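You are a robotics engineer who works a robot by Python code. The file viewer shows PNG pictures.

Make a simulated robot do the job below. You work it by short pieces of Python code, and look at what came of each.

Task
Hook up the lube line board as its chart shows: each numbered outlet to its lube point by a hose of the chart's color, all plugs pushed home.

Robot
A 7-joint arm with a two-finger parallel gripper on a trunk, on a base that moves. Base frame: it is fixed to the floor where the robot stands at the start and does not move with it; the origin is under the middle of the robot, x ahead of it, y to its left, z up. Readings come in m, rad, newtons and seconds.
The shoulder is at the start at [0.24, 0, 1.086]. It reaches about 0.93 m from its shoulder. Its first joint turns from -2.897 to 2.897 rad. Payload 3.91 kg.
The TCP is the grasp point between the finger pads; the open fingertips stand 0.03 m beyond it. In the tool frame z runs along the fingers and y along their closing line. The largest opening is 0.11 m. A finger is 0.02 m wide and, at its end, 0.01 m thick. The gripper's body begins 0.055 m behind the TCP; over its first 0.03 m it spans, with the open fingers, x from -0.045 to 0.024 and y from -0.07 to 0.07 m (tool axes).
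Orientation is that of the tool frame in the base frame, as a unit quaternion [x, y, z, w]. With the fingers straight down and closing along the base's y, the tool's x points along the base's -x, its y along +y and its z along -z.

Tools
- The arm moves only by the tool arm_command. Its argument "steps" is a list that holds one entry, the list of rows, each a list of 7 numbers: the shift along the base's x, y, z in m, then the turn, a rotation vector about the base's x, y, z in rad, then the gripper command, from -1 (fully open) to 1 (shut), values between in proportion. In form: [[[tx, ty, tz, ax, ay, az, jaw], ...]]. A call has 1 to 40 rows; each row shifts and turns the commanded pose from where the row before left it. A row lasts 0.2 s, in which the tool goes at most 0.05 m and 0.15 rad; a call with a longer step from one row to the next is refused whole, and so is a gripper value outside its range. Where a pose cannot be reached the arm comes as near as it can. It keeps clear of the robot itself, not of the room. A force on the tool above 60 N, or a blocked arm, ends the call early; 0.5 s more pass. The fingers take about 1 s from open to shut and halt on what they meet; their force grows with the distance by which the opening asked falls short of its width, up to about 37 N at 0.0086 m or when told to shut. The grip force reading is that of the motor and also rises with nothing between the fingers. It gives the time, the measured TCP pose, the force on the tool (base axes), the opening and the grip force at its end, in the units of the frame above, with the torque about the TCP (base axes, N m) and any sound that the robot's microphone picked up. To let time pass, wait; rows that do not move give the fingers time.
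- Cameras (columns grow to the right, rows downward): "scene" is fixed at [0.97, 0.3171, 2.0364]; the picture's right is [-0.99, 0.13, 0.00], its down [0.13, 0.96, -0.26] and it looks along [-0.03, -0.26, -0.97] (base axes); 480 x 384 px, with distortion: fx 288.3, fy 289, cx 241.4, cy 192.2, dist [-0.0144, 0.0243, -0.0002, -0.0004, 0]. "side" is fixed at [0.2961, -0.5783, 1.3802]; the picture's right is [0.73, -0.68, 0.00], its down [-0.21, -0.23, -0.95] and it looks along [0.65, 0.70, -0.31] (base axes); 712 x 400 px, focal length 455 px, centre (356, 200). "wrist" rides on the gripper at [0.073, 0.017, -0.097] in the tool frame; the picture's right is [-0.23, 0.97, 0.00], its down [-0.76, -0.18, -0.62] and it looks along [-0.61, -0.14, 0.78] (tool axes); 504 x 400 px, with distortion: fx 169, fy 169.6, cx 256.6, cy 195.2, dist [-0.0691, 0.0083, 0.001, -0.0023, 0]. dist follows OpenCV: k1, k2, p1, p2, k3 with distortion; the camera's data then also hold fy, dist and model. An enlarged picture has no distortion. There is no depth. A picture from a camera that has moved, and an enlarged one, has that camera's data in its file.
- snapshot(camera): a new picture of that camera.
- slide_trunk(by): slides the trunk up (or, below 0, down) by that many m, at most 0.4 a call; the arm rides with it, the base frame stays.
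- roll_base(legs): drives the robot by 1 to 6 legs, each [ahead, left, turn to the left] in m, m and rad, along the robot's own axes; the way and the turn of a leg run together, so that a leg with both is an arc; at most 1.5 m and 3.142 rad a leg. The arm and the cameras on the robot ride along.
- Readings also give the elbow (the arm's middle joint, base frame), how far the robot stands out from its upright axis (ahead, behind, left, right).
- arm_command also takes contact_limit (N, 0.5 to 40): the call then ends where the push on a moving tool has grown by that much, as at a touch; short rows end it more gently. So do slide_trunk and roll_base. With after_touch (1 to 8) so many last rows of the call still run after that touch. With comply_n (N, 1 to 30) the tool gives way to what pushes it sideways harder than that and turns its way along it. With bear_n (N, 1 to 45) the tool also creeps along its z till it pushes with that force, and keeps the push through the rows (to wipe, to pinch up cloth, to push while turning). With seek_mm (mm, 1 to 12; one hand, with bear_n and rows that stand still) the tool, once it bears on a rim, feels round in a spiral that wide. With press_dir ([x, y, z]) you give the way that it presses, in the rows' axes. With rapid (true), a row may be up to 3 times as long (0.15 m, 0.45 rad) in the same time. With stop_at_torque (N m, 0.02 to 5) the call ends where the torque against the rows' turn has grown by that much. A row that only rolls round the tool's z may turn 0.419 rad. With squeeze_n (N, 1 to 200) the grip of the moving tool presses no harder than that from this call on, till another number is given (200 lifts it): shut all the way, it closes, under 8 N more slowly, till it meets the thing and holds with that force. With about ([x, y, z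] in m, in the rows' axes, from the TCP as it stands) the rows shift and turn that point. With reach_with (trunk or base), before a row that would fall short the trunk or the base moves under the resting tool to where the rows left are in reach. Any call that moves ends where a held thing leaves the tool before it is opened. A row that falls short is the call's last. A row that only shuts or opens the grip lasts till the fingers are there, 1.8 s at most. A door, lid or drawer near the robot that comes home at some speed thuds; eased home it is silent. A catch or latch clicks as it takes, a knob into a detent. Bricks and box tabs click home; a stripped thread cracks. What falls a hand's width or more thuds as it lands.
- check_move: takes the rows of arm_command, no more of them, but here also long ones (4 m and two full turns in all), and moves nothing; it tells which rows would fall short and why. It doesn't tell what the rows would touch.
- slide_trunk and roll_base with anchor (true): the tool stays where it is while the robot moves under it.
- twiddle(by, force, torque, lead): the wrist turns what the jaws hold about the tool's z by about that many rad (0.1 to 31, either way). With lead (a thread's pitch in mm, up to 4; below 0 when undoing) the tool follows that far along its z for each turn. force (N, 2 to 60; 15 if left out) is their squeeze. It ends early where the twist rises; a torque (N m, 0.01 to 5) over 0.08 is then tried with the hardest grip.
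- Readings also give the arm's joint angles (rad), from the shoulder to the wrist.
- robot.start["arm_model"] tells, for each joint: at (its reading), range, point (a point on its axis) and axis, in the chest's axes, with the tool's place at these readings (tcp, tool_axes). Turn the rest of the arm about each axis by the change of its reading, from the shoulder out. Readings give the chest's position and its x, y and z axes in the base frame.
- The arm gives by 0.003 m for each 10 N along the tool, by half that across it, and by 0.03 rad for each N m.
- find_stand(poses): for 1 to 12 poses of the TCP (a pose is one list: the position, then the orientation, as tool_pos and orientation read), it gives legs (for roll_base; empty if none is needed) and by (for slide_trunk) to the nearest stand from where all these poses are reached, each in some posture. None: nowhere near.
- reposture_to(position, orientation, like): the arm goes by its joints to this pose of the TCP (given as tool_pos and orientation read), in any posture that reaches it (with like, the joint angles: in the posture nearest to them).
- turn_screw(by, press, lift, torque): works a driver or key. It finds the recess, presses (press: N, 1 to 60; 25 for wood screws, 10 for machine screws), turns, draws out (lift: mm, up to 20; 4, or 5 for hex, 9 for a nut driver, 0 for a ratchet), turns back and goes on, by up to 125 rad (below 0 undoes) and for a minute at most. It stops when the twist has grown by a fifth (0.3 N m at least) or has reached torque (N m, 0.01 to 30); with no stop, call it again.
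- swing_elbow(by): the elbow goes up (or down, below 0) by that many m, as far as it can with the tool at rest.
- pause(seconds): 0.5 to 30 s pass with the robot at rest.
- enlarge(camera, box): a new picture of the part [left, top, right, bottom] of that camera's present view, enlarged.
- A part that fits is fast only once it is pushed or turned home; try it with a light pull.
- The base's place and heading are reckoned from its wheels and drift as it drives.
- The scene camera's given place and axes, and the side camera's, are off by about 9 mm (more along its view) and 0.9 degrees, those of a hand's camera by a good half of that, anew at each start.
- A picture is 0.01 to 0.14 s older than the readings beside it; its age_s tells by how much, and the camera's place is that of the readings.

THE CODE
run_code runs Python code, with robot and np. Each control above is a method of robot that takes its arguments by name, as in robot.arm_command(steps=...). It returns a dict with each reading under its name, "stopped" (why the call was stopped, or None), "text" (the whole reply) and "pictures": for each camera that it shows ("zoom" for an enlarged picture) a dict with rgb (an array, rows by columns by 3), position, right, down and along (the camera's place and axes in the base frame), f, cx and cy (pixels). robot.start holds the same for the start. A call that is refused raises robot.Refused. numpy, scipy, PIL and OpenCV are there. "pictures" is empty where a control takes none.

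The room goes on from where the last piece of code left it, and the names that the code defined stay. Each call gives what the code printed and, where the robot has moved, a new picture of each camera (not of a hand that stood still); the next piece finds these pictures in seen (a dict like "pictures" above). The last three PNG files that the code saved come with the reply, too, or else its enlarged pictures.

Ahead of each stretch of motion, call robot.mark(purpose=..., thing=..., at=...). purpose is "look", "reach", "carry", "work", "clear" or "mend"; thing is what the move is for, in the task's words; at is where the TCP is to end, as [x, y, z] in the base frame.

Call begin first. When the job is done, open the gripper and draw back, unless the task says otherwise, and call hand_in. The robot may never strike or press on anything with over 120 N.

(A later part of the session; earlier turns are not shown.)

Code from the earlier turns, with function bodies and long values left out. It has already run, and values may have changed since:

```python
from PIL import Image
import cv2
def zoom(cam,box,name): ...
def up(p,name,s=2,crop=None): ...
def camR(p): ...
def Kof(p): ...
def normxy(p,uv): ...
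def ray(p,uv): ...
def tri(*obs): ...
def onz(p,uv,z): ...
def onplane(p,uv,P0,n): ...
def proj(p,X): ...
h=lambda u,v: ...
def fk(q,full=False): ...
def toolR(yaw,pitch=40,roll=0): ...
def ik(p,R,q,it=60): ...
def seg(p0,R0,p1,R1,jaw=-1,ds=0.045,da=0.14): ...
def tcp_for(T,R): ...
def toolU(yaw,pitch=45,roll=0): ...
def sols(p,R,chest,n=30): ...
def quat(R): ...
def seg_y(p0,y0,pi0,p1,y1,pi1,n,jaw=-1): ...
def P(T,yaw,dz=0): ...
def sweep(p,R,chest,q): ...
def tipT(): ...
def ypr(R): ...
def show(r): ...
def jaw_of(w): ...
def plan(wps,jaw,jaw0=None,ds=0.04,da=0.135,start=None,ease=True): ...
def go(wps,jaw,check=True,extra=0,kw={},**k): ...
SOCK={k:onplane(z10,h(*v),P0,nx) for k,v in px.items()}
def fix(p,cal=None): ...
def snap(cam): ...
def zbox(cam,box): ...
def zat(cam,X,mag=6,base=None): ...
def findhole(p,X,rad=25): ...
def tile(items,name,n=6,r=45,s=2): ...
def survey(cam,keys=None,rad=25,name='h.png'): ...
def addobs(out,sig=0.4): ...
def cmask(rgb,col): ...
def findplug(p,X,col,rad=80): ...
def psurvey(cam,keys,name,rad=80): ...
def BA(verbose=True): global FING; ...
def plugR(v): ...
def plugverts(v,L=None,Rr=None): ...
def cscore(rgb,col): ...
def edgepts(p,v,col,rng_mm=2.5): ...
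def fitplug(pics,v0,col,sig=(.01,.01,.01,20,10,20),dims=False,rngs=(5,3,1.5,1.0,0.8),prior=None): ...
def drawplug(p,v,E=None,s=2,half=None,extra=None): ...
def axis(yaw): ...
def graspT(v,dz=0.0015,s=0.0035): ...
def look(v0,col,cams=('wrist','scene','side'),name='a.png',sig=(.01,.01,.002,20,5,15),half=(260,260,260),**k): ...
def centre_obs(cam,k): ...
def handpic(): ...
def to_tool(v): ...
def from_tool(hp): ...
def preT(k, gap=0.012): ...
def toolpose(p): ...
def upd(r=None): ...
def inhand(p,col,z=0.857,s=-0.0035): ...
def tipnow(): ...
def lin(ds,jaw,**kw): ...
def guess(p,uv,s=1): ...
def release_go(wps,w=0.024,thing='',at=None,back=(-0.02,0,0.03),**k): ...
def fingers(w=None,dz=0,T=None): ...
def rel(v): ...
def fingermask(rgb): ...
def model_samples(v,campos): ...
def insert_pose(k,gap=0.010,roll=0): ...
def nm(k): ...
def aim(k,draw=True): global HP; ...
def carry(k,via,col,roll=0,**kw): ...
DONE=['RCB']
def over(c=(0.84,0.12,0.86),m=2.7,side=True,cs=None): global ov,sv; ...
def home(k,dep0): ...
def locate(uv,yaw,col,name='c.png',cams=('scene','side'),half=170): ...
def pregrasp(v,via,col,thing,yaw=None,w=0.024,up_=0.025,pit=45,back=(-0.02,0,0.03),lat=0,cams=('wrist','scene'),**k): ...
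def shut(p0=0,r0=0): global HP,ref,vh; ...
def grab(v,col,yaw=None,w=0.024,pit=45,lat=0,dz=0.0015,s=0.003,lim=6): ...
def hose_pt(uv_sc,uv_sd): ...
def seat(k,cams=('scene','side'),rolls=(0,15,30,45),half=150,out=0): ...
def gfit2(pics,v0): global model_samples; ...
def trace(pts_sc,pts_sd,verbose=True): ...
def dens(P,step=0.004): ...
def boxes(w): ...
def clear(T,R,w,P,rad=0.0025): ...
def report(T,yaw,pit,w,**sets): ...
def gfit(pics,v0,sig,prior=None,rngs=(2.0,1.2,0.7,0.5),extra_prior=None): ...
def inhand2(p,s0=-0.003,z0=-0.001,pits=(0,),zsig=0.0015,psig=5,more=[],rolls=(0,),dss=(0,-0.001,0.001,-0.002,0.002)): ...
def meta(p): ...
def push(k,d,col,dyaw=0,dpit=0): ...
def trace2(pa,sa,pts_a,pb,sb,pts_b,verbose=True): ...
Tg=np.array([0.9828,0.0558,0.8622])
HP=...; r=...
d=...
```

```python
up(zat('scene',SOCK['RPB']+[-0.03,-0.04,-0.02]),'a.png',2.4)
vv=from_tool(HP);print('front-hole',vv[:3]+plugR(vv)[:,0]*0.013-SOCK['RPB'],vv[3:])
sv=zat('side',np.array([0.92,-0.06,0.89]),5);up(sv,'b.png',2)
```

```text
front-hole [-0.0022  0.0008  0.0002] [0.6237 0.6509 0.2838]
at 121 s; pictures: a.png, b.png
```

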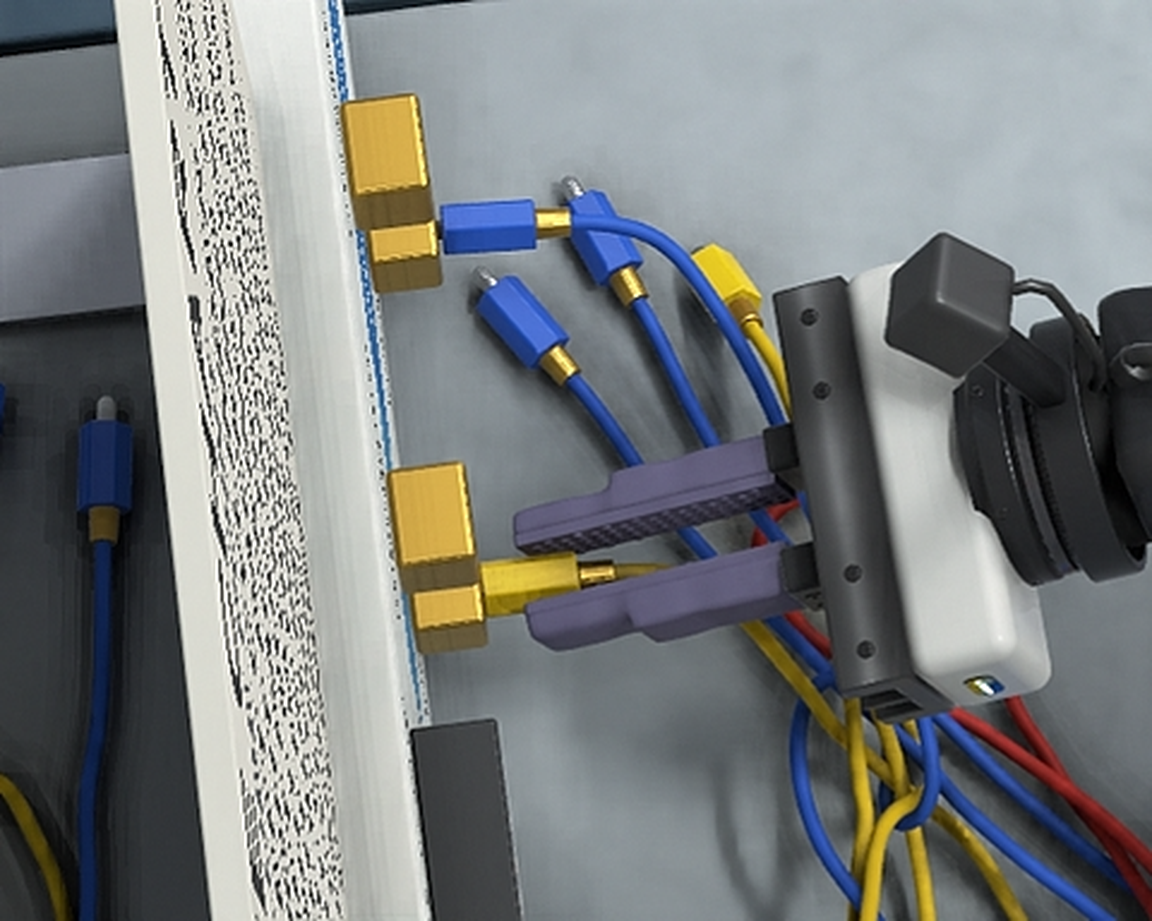

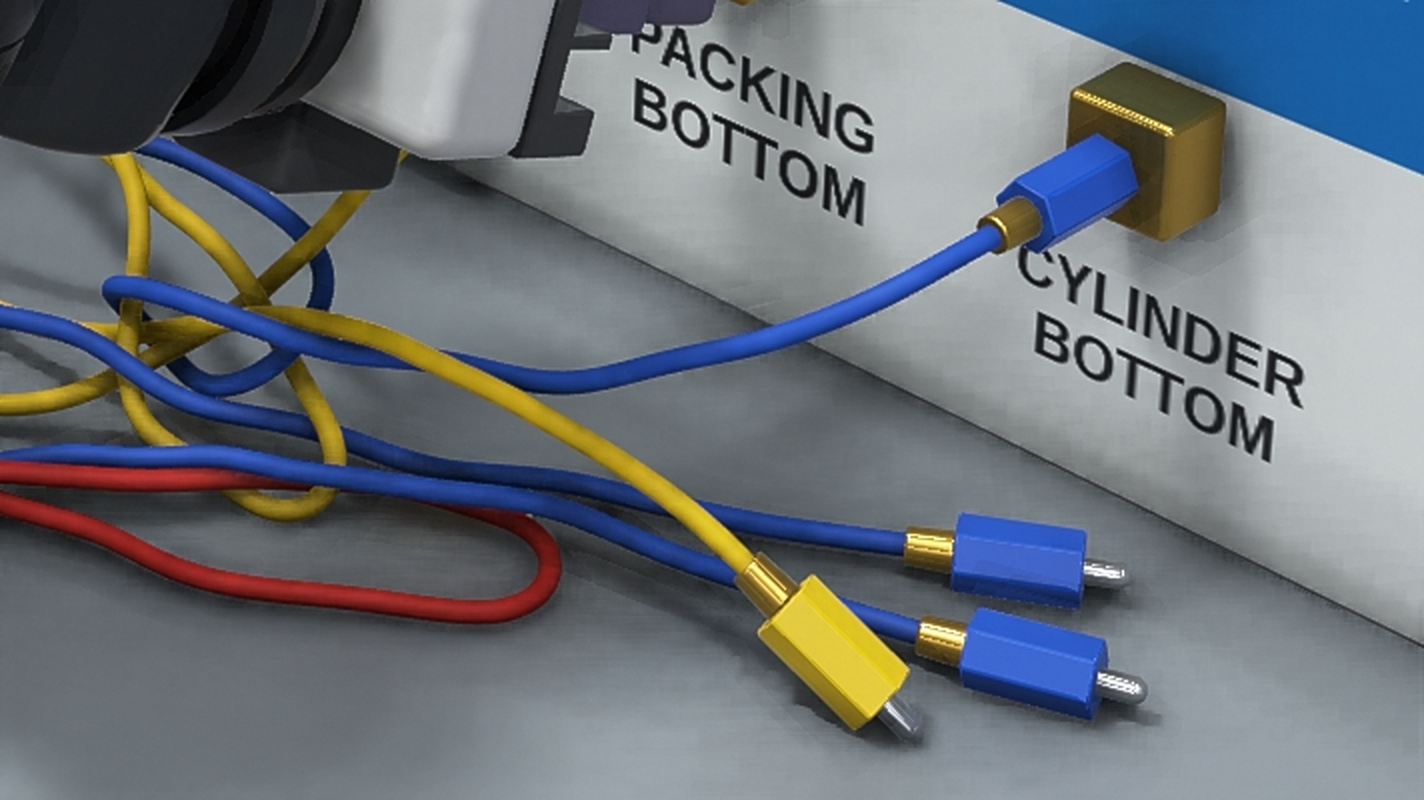

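```python
ov=zat('scene',SOCK['RPB']+[-0.03,-0.04,-0.02])
def fit2(uv,s,uv2,s2,yaw,pit,col,name):
    g=tri((fix(ov),np.array(uv)/s),(fix(sv),np.array(uv2)/s2))[0]
    return look(np.r_[g,yaw,pit,0],col,cams=('scene','side'),name=name,sig=(.005,.005,.003,15,12,25),rngs=(3,2,1.5,1,.8),half=(150,))[0]
vy=fit2((727,283),2.4,(835,650),2,-60,-35,'y','a.png')
vA1=fit2((521,321),2.4,(1018,560),2,-58,0,'b','b.png')
vA2=fit2((604,236),2.4,(1035,663),2,-72,0,'b','c.png')
Image.fromarray(np.vstack([np.array(Image.open(n)) for n in('a.png','b.png','c.png')])).save('d.png')
HR=trace2(ov,2.4,[(572,221),(620,226),(670,250),(715,305),(750,370),(775,420)],sv,2,[(995,238),(930,272),(850,312),(760,343),(660,368),(570,383),(480,372),(380,358),(280,337),(200,305),(130,287)])
HR=dens(np.vstack([[0.98,-0.109,0.94],HR,[0.872,0.02,0.895],[0.86,0.06,0.895]]))
HP5=dens([[0.98,0.001,0.951],[0.945,0.001,0.951],[0.915,0.003,0.945],[0.895,0.015,0.92],[0.88,0.04,0.89]])
for yaw,pit in((-60,25),(-50,25),(-45,30),(-45,40)): report(vy[:3]+plugR(vy)[:,0]*0.002,yaw,pit,0.024,HR=HR,HP5=HP5)
```

```text
plug [  0.9009  -0.109    0.8645 -71.6183 -34.6296  -7.5455] sd [0.0001 0.0001 0.0001 0.9167 0.6613 4.5409] rms 0.82 [27, 65]
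plug [  0.9613  -0.1079   0.8577 -56.6015  -0.142    4.4798] sd [0.0001 0.0001 0.0001 0.6883 0.5735 1.6562] rms 0.69 [62, 65]
plug [  0.9348  -0.1317   0.8578 -70.5816   1.3407   7.0694] sd [0.0001 0.0001 0.0001 0.8904 0.7176 1.1627] rms 1.05 [53, 65]
   (572, 221) [ 0.944 -0.107  0.937] [0.0002, 0.0002]
   (620, 226) [ 0.931 -0.105  0.935] [0.0001, 0.0001]
   (670, 250) [ 0.918 -0.098  0.929] [0.0003, 0.0003]
   (715, 305) [ 0.907 -0.084  0.919] [0.0001, 0.0001]
   (750, 370) [ 0.899 -0.067  0.91 ] [0.0001, 0.0001]
   (775, 420) [ 0.893 -0.053  0.903] [0.0001, 0.0001]
[ 0.901 -0.111  0.863] -60 25  | HR finL -9 | HP5 
[ 0.901 -0.111  0.863] -50 25  | HR finL -7 | HP5 
[ 0.901 -0.111  0.863] -45 30  | HR finL -4 | HP5 
[ 0.901 -0.111  0.863] -45 40  | HR finL -2 | HP5
at 121 s; pictures: b.png, c.png, d.png
```

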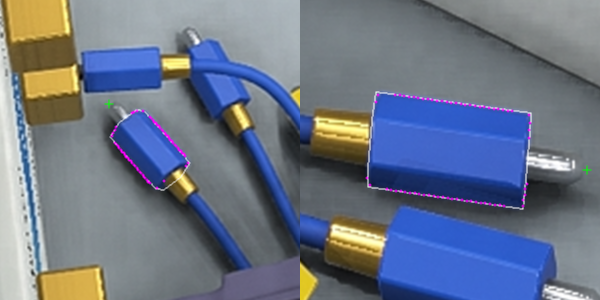

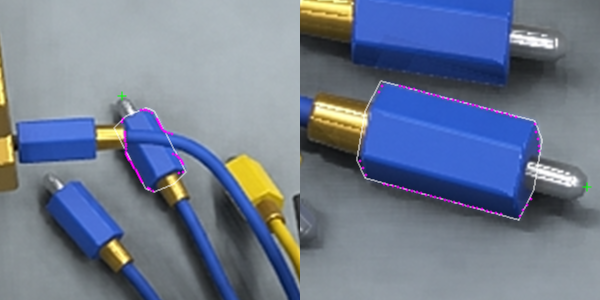

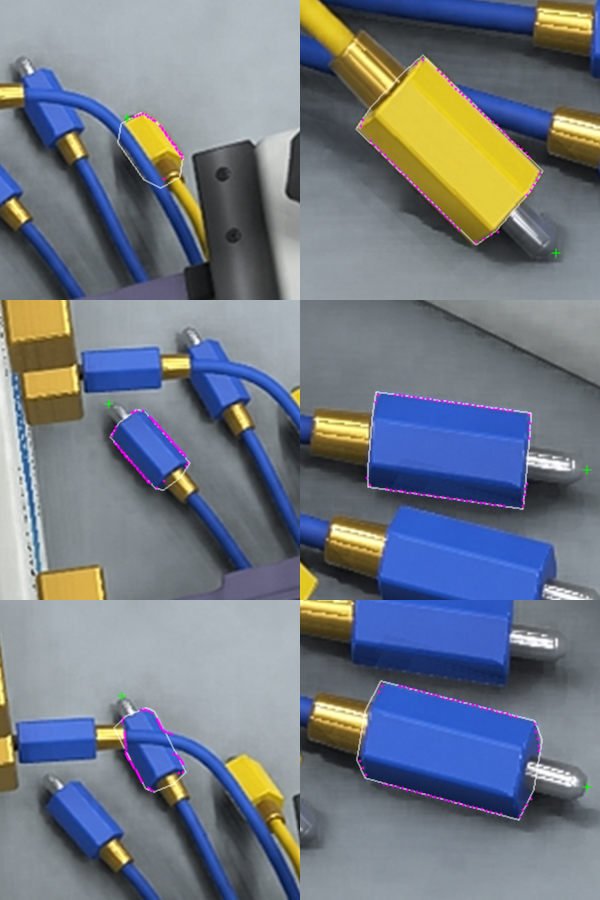

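```python
YS=dens([vy[:3]-plugR(vy)[:,0]*0.015,[0.891,-0.08,0.886],[0.883,-0.055,0.899],[0.877,-0.025,0.904],[0.872,0.01,0.90]])
yaw,pit,w=-50,35,0.03
Tg=vy[:3]+axis(yaw)*0.001+axis(yaw+90)*0.0;Tg[2]=0.8635
path=[Tg+o for o in(np.array([-0.045,0.012,0.065]),np.array([-0.028,0.008,0.038]),np.array([-0.012,0.006,0.026]),np.array([-0.004,0.004,0.012]),0)]
for T in path: report(T,yaw,pit,w,HR=HR,HP5=HP5,YS=YS)
r=release_go([(np.array([0.885,-0.04,0.985]),-20,52),(path[0],yaw,pit+2),(path[1],yaw,pit)],w,'laid-down plug of the yellow hose',at=tcp_for(Tg,toolU(yaw,pit)),back=(-0.028,0,0.022),ds=0.03,da=0.12)
if r:
    vy,pics=look(vy,'y',cams=('wrist','side'),name='c.png',sig=(.006,.006,.003,15,12,25),rngs=(5,4,3,2,1.5,1,.8),half=(260,))
    up(zat('scene',Tg+[0,0.03,0.02]),'a.png',2)
```

```text
[ 0.857 -0.098  0.929] -50 35  | HR  | HP5  | YS 
[ 0.874 -0.102  0.902] -50 35  | HR  | HP5  | YS 
[ 0.89  -0.104  0.89 ] -50 35  | HR tipL 1 finL -4 | HP5  | YS tipL 2
[ 0.898 -0.106  0.876] -50 35  | HR finL -7 | HP5  | YS tipL 3 finL 2
[ 0.902 -0.11   0.864] -50 35  | HR finL -8 | HP5  | YS finL 1
opened 0.0305
t 125.5 stop None | T [ 0.8729 -0.0999  0.899 ] ypr [-49.6  34.7  -0. ] F [-0.3, -0.4, 0.4] M [-0.03, -0.02, 0.05] w 0.0305 gf 0.1
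   q [-0.813, 1.775, 1.693, 1.995, 1.653, 0.805, -0.389] elbow [0.6124, 0.3094, 1.1581] chest [0.2432, 0.077, 1.0914] []
plug [  0.8999  -0.1058   0.8669 -73.9456 -33.6409  -9.3532] sd [0.0001 0.0001 0.0001 0.4912 0.7796 0.4164] rms 0.67 [53, 52]
at 125 s; pictures: scene, wrist, side, c.png, a.png
```

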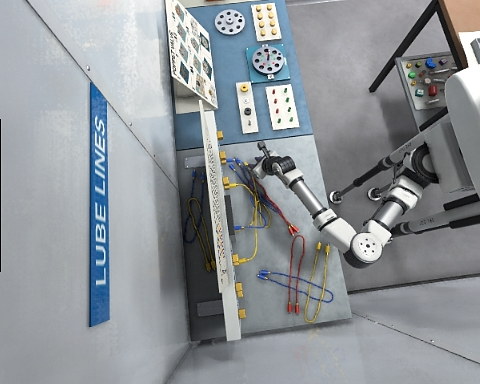

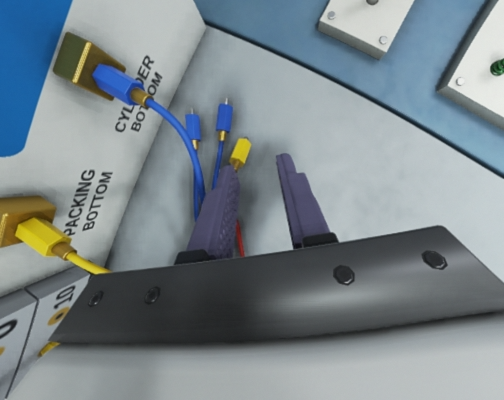

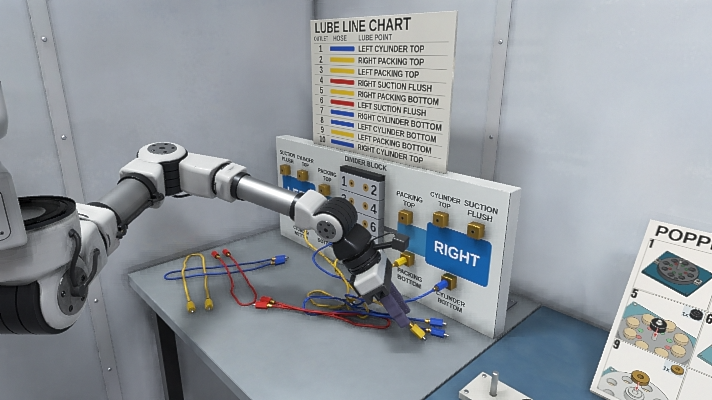

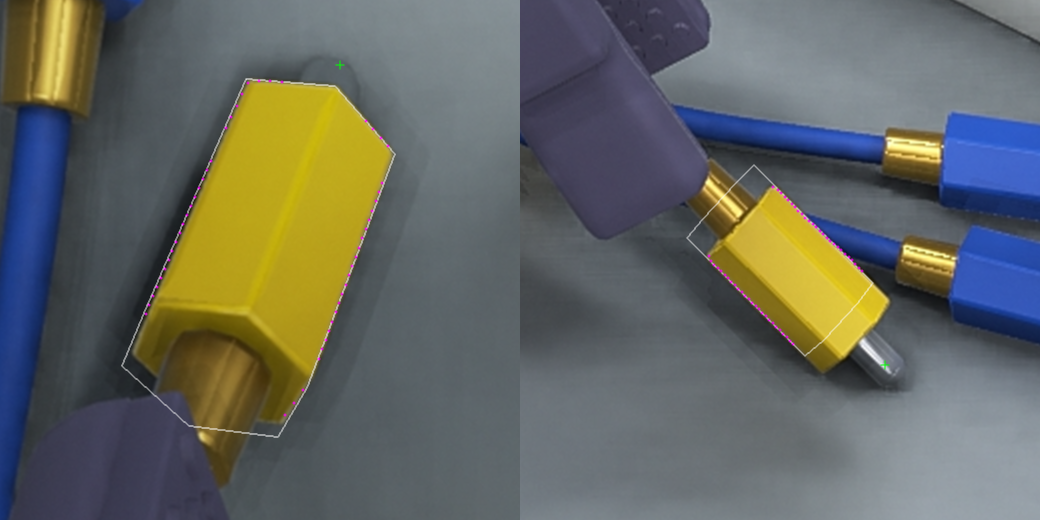

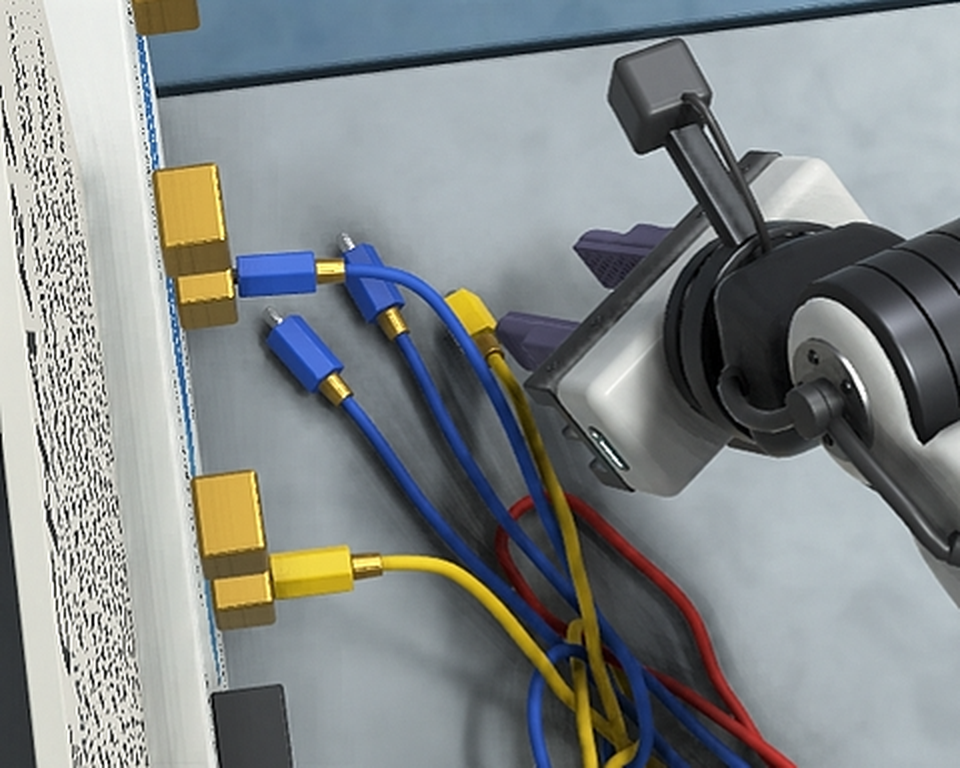

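```python
r=go([(path[2]+[0,0,0.002],yaw,pit),(path[3],yaw,pit),(Tg,yaw,pit)],jaw_of(w),ds=0.011,kw=dict(contact_limit=3))
up(zbox('wrist',[186,100,336,219]),'a.png',1.5);up(zat('side',Tg),'b.png',1.4)
```

```text
t 127.9 stop None | T [ 0.9008 -0.1107  0.8649] ypr [-50.   34.7   0.1] F [0.1, 0.9, 0.8] M [0.0, -0.05, 0.03] w 0.0305 gf 0.5
   q [-0.744, 1.712, 1.754, 1.885, 1.688, 0.773, -0.342] elbow [0.6273, 0.2934, 1.1324] chest [0.2432, 0.077, 1.0914] []
at 128 s; pictures: scene, wrist, side, a.png, b.png
```

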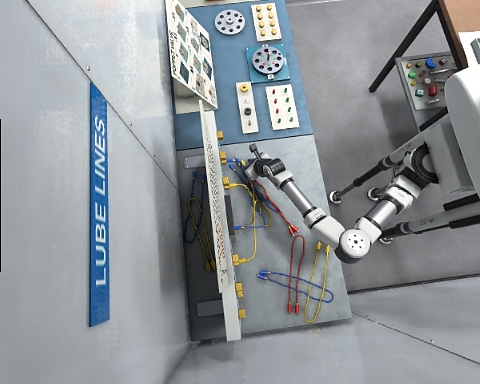

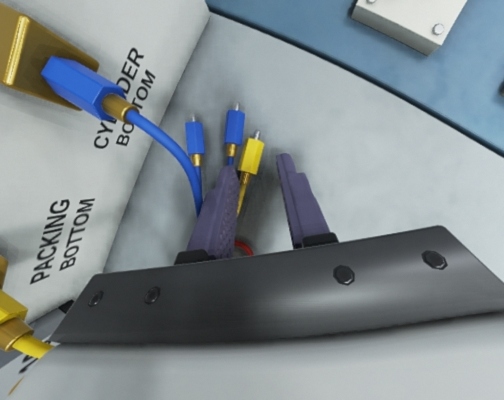

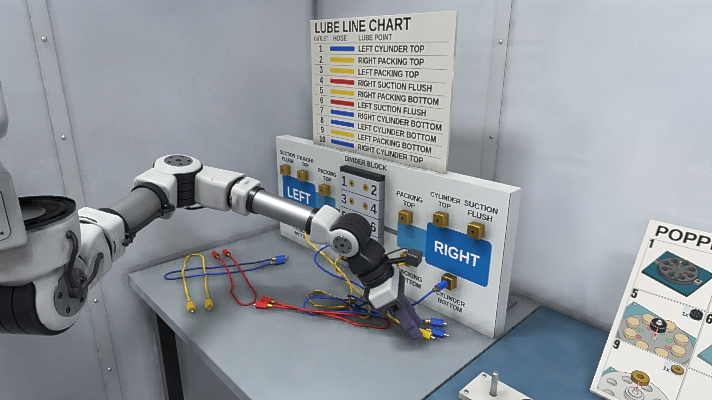

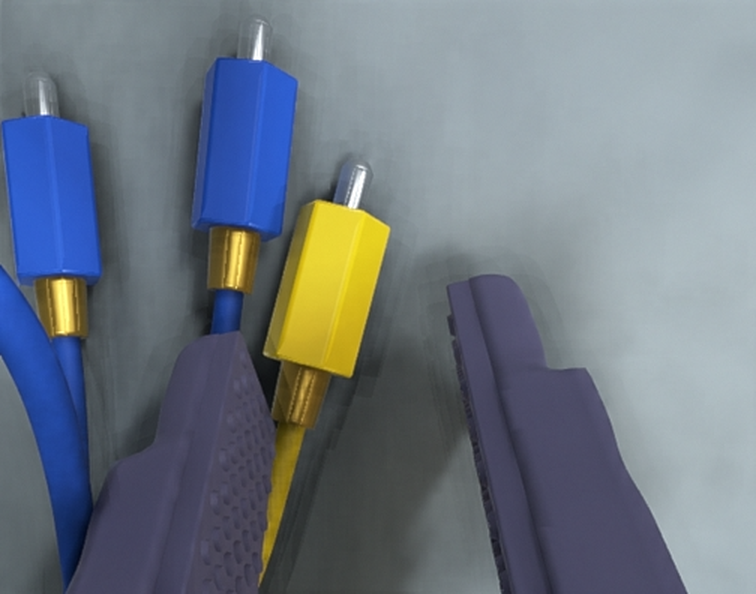

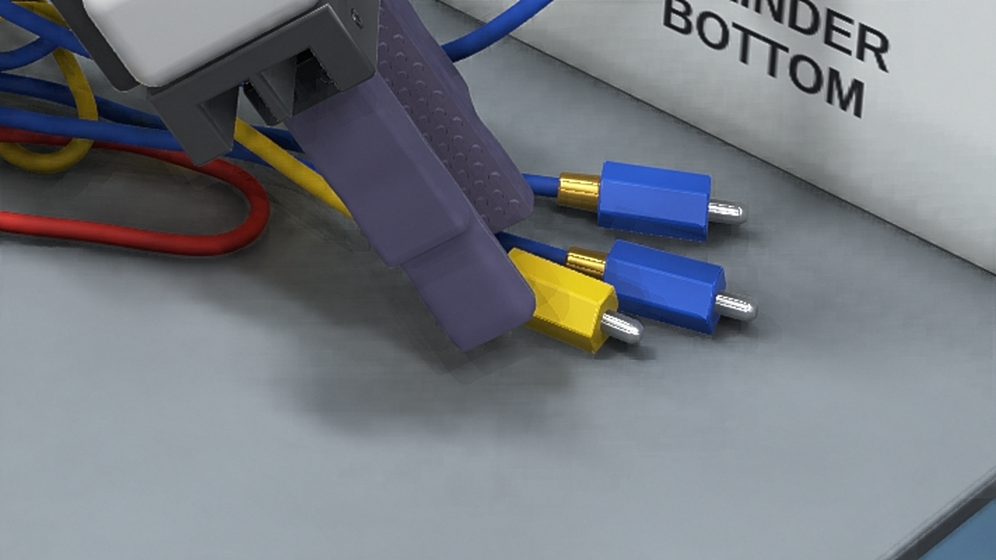

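```python
pw=zbox('wrist',[186,100,336,219])
g=onz(fix(pw),np.array((328,288))/1.5,0.858)
vy,pics=look(np.r_[g,-72,-4,0],'y',cams=('wrist','side'),name='c.png',sig=(.006,.006,.001,15,6,25),rngs=(3,2,1.5,1,.8),half=(260,))
g=onz(fix(pw),np.array((244,148))/1.5,0.857)
vA2,pics=look(np.r_[g,-68,0,0],'b',cams=('wrist','side'),name='b.png',sig=(.006,.006,.001,15,6,25),rngs=(3,2,1.5,1,.8),half=(260,))
print(rel(vy),rel(vA2),[onz(fix(pw),np.array(u)/1.5,0.857) for u in((228,295),(222,335))])
```

```text
plug [  0.9114  -0.1178   0.8582 -76.4075  -0.1732  -5.9933] sd [0.     0.0001 0.0001 0.2358 0.6503 0.4386] rms 1.06 [61, 42]
plug [  0.9349  -0.1312   0.8575 -68.3283   0.1599  -1.3187] sd [0.     0.0001 0.0001 0.2774 0.6663 0.3839] rms 1.08 [67, 61]
[ 0.0122  0.0036 -0.0067] [ 0.0376  0.013  -0.0074] [array([ 0.9265, -0.1093,  0.857 ]), array([ 0.9242, -0.1028,  0.857 ])]
at 128 s; pictures: c.png, b.png
```

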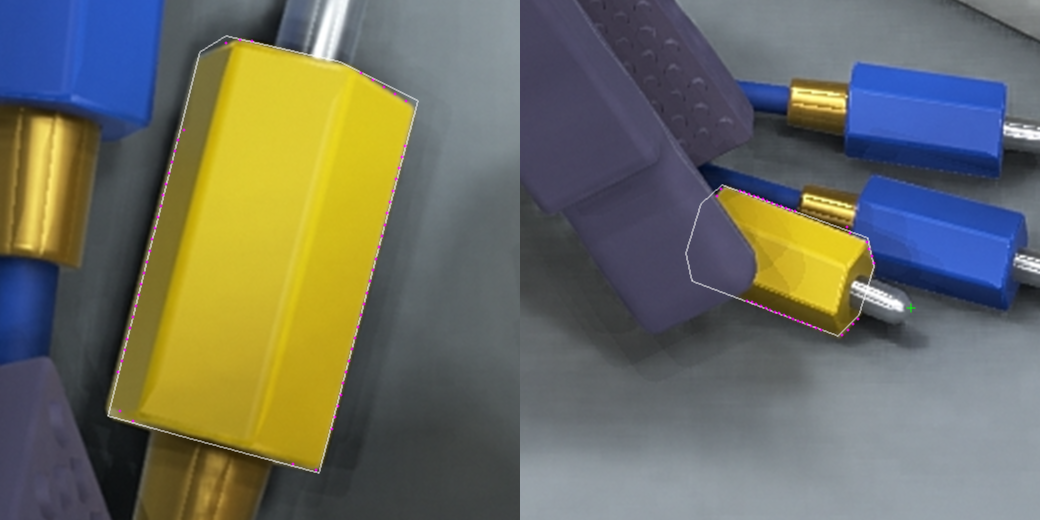

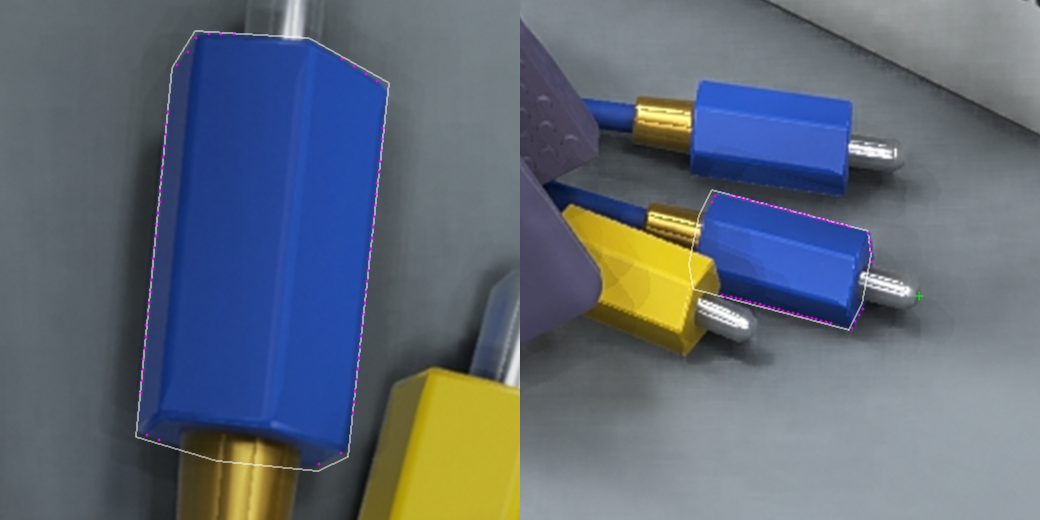

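```python
T0=tipT();aa,ll=axis(-50),axis(40)
def Pt(al,la,z): 
    T=T0+aa*al+ll*la;T[2]=z;return T
r=go([(Pt(0.003,-0.002,0.8605),-50,35),(Pt(0.006,-0.011,0.859),-50,37),(Pt(0.016,-0.009,0.8585),-50,38)],jaw_of(0.027),ds=0.006,kw=dict(contact_limit=4))
pw=zbox('wrist',[186,100,336,219]);up(pw,'a.png',1.5)
m=cv2.morphologyEx(cmask(pw['rgb'],'y').astype(np.uint8),cv2.MORPH_OPEN,np.ones((25,25)));M=cv2.moments(m);g=onz(fix(pw),(M['m10']/M['m00'],M['m01']/M['m00']),0.857)
vy,pics=look(np.r_[g,-60,0,0],'y',cams=('wrist',),name='c.png',sig=(.006,.006,.0005,15,4,25),rngs=(3,2,1.5,1,.8),half=(260,));print(rel(vy))
```

```text
t 129.0 stop stopped in row 3: the force on the tool changed by as much as was asked; the commanded pose now lies on the row's line, as far along as the tool got | T [ 0.8997 -0.1147  0.8621] ypr [-49.8  35.7   0.4] F [-0.2, -0.9, 0.5] M [0.01, 0.0, -0.02] w 0.0263 gf 0.1
   q [-0.74, 1.705, 1.763, 1.895, 1.733, 0.756, -0.379] elbow [0.6316, 0.2935, 1.1325] chest [0.2433, 0.0769, 1.0913] []
plug [  0.9051  -0.1222   0.8587 -71.8042 -19.2034   0.6295] sd [0.0001 0.0001 0.0004 0.2608 0.9442 0.9377] rms 0.45 [61]
[ 0.0092 -0.0007 -0.0034]
at 129 s; pictures: scene, wrist, side, a.png, c.png
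```

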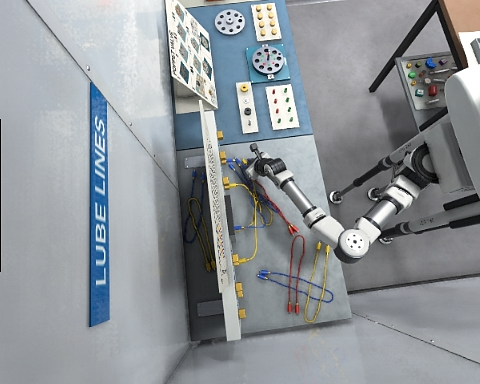

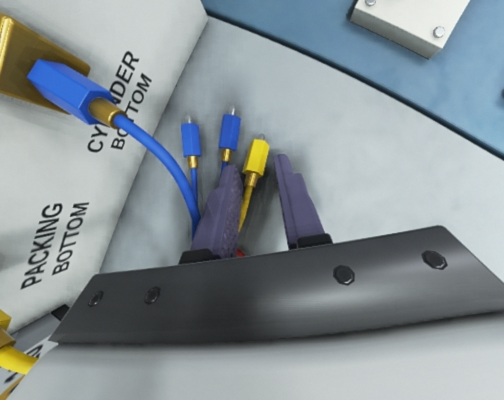

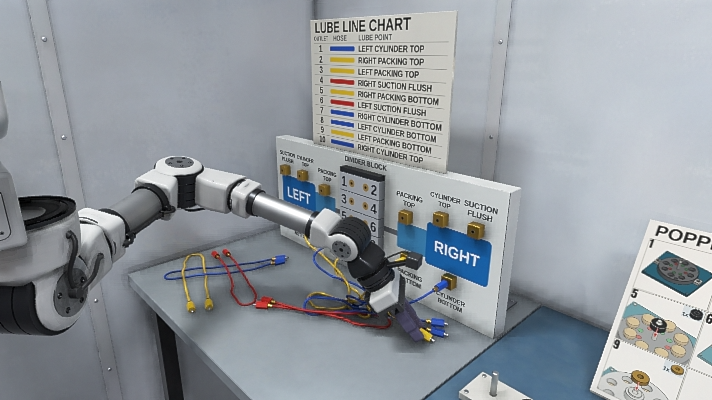

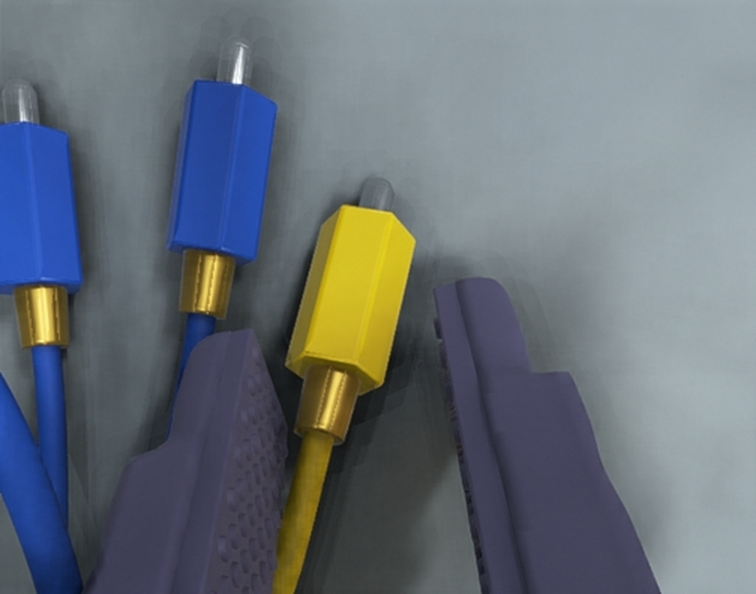

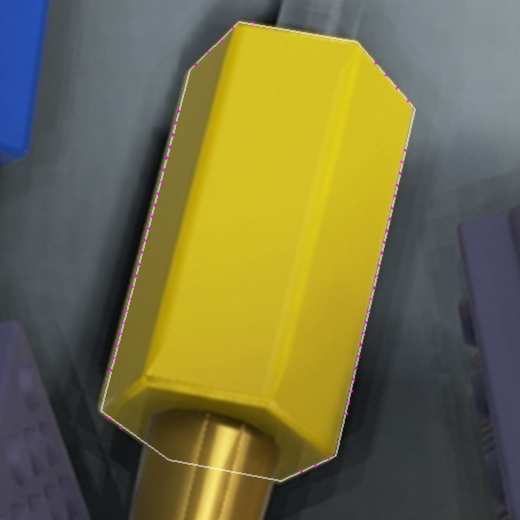

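```python
Tg=tipT()+aa*0.0095;Tg[2]=0.8608
r=go([(Tg,-52,36)],jaw_of(0.0263),ds=0.005,kw=dict(contact_limit=4))
r=upd(robot.arm_command(steps=[[[0,0,0,0,0,0,jaw_of(0.021)],[0,0,0,0,0,0,1.0]]]));show(r)
ref=handpic();HP,vh,E=inhand2(ref,s0=0.001,z0=0.0,pits=(-12,-20),rolls=(0,20,-20) if r['width']>0.0135 else (30,),dss=(0,-0.002,0.002,-0.004,0.004))
Image.fromarray(drawplug(ref,vh,E[0])[:,200:800]).save('c.png')
```

```text
t 129.8 stop None | T [ 0.9094 -0.1215  0.859 ] ypr [-52.   36.4  -0.4] F [-0.2, 0.7, 0.7] M [-0.05, 0.01, 0.05] w 0.0263 gf 0.0
   q [-0.724, 1.679, 1.759, 1.848, 1.681, 0.742, -0.284] elbow [0.6358, 0.2885, 1.1237] chest [0.2433, 0.077, 1.0914] []
t 131.0 stop None | T [ 0.9094 -0.1219  0.8591] ypr [-52.   36.6  -0.4] F [-0.5, 0.1, 0.6] M [0.01, -0.03, 0.0] w 0.0126 gf 37.2
   q [-0.724, 1.679, 1.758, 1.848, 1.682, 0.74, -0.284] elbow [0.6316, 0.2922, 1.1238] chest [0.2432, 0.077, 1.0914] []
in hand c [-0.5  0.   1.5] tip [21.2 -0.1 -6.2] ypr [ -0.3 -19.4  27.3] med 0.52 76
in hand c [-0.4  0.   0.6] tip [21.9 -0.  -5.2] ypr [ -0.2 -14.6  26.6] med 0.54 66
at 131 s; pictures: scene, wrist, side, c.png
```

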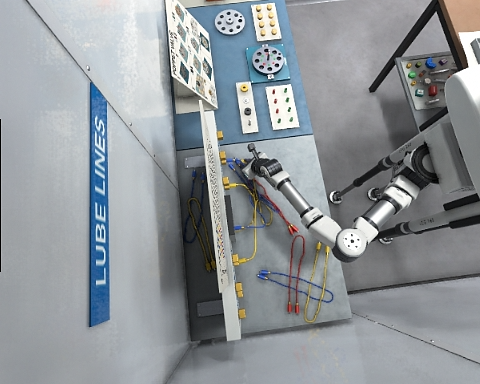

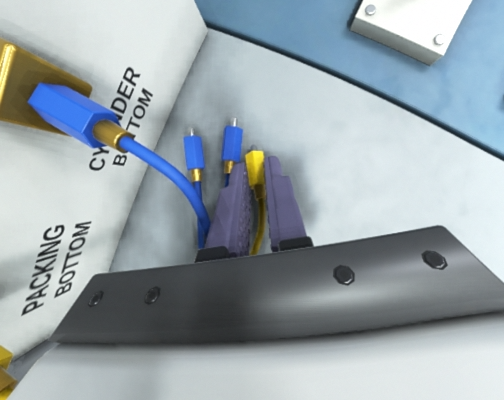

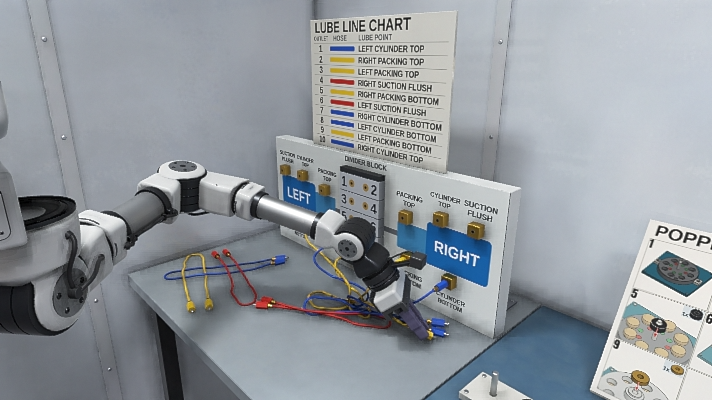

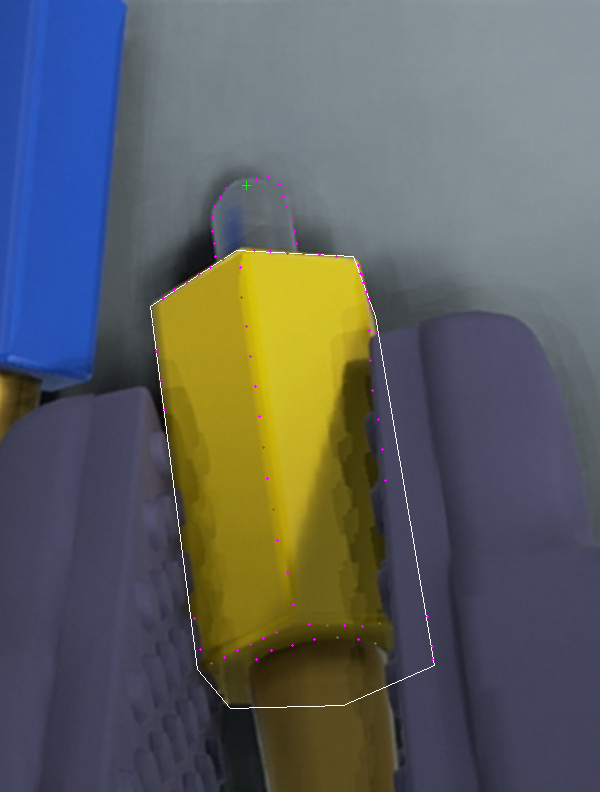

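```python
d=carry('5',[(np.array([0.885,-0.128,0.872]),-52,38),(np.array([0.825,-0.165,0.915]),-55,45),(np.array([0.795,-0.05,0.985]),-25,52),(np.array([0.835,0.13,1.015]),5,56),(np.array([0.905,0.169,1.003]),2,56)],'yellow',ds=0.032)
over((0.86,0.05,0.86),3.0,side=False)
```

```text
t 135.3 stop None | T [0.9475 0.1677 0.9997] ypr [ 0.4 55.8  0. ] F [0.1, 0.0, -0.2] M [0.0, 0.03, 0.0] w 0.0126 gf 36.8
   q [-1.265, 1.682, 1.518, 2.093, 2.281, 0.974, -1.107] elbow [0.485, 0.4094, 1.1342] chest [0.2431, 0.077, 1.0919] []
hole-tip mm [10.   2.5 -0.5] by map [10.4  1.4 -0.5] plug ypr [ 0.3 -0.2 27.8]
at 136 s; pictures: scene, wrist, side, aim.png, a.png
```

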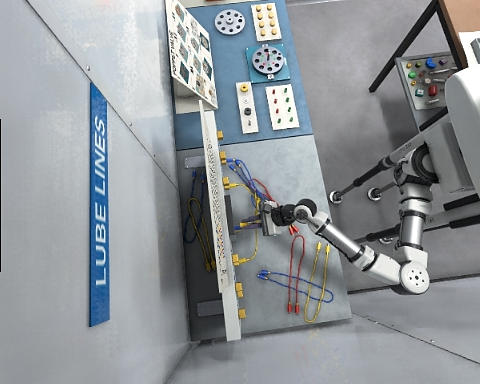

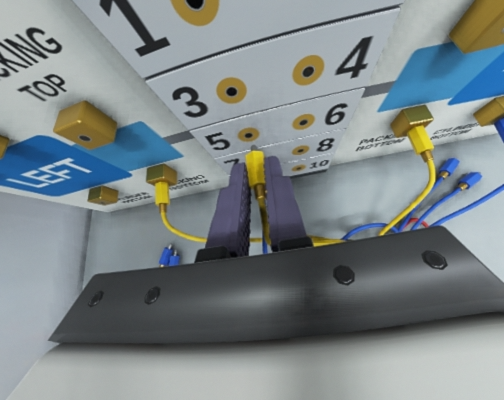

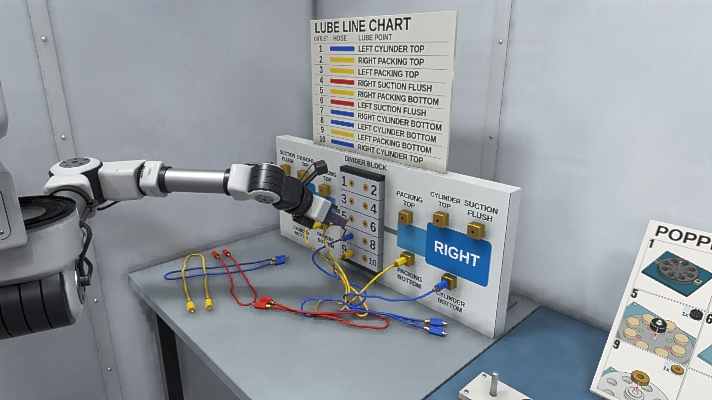

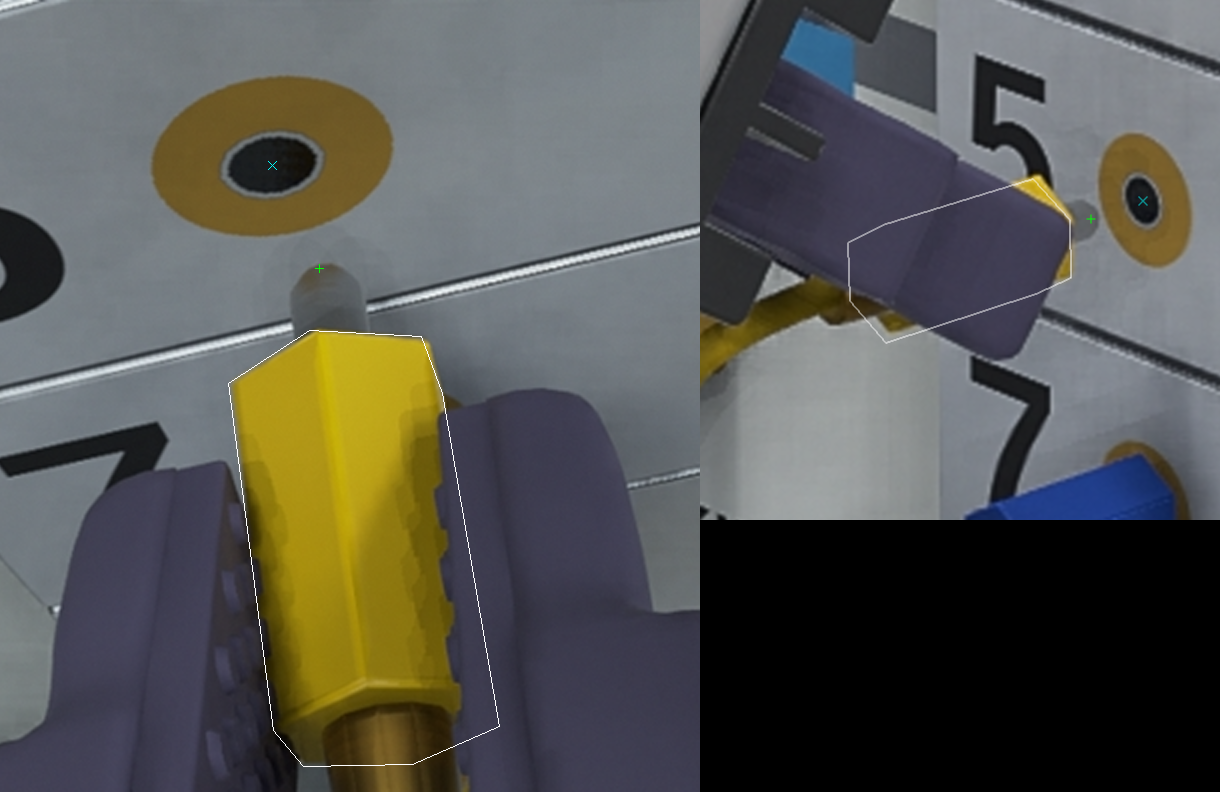

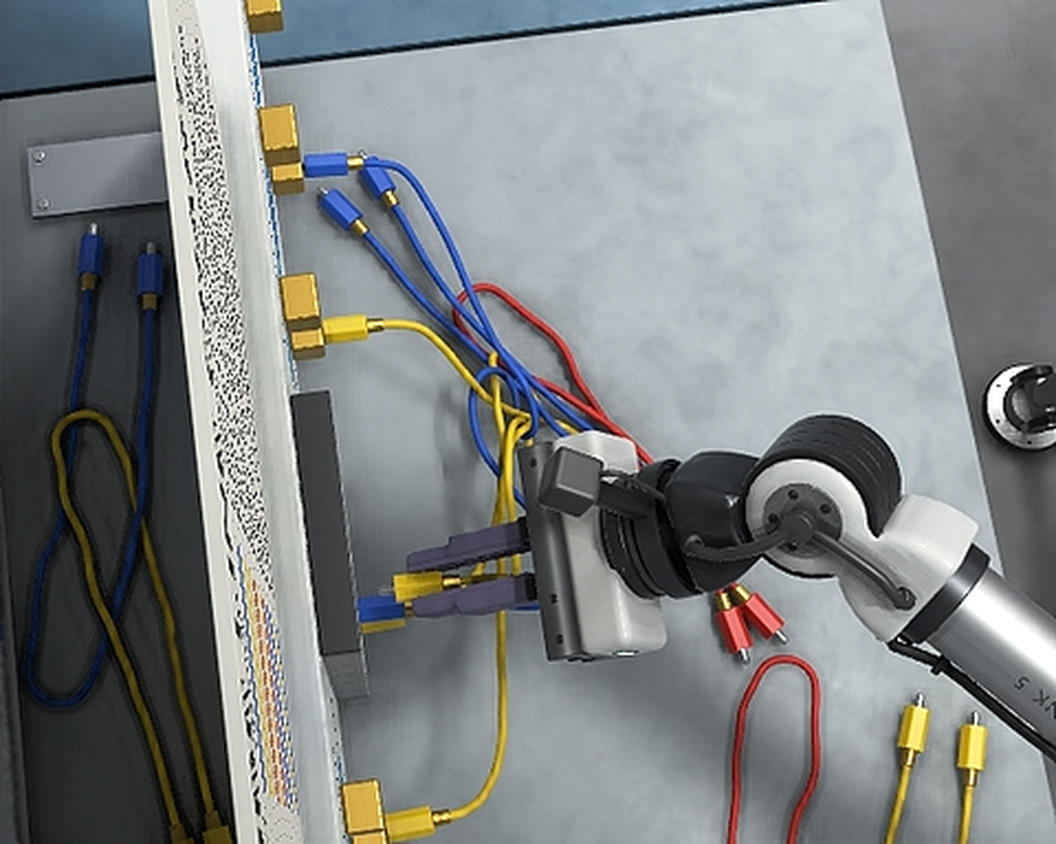

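```python
import inspect
d2=d.copy();d2[2]+=0.0003
ok=push('5',d2,'yellow');print(ok,DONE)
over((0.86,0.1,0.9),2.7)
```

```text
t 137.0 stop None | T [0.9619 0.1705 0.999 ] ypr [ 0.1 55.4 -0.2] F [-4.8, -2.4, -2.2] M [-0.06, 0.12, -0.13] w 0.0126 gf 36.5
   q [-1.239, 1.681, 1.524, 2.039, 2.258, 0.953, -1.072] elbow [0.4912, 0.4051, 1.1307] chest [0.2431, 0.0768, 1.0917] []
   depth 4.4
t 138.1 stop None | T [0.9682 0.1706 0.9993] ypr [ 0.2 55.   0.1] F [-16.6, -2.3, -3.2] M [-0.08, 0.31, -0.04] w 0.0126 gf 37.0
   q [-1.218, 1.682, 1.527, 2.011, 2.248, 0.956, -1.059] elbow [0.4982, 0.4003, 1.1306] chest [0.2421, 0.0761, 1.0904] [('heard', 'snap')]
   >> heard: snap
   depth 10.7 snap True
t 139.0 stop None | T [0.9684 0.1696 0.9989] ypr [ 0.2 55.7  0.1] F [3.2, -2.8, -1.6] M [-0.04, -0.03, -0.1] w 0.0126 gf 37.2
   q [-1.225, 1.676, 1.525, 2.023, 2.271, 0.956, -1.07] elbow [0.4968, 0.4053, 1.1309] chest [0.2438, 0.0772, 1.0905] []
   pull 3.2 depth 11.0
True ['RCB', 'LPB', '9', '7', 'RPB', '5']
at 139 s; pictures: scene, wrist, side, in.png, a.png, b.png
```

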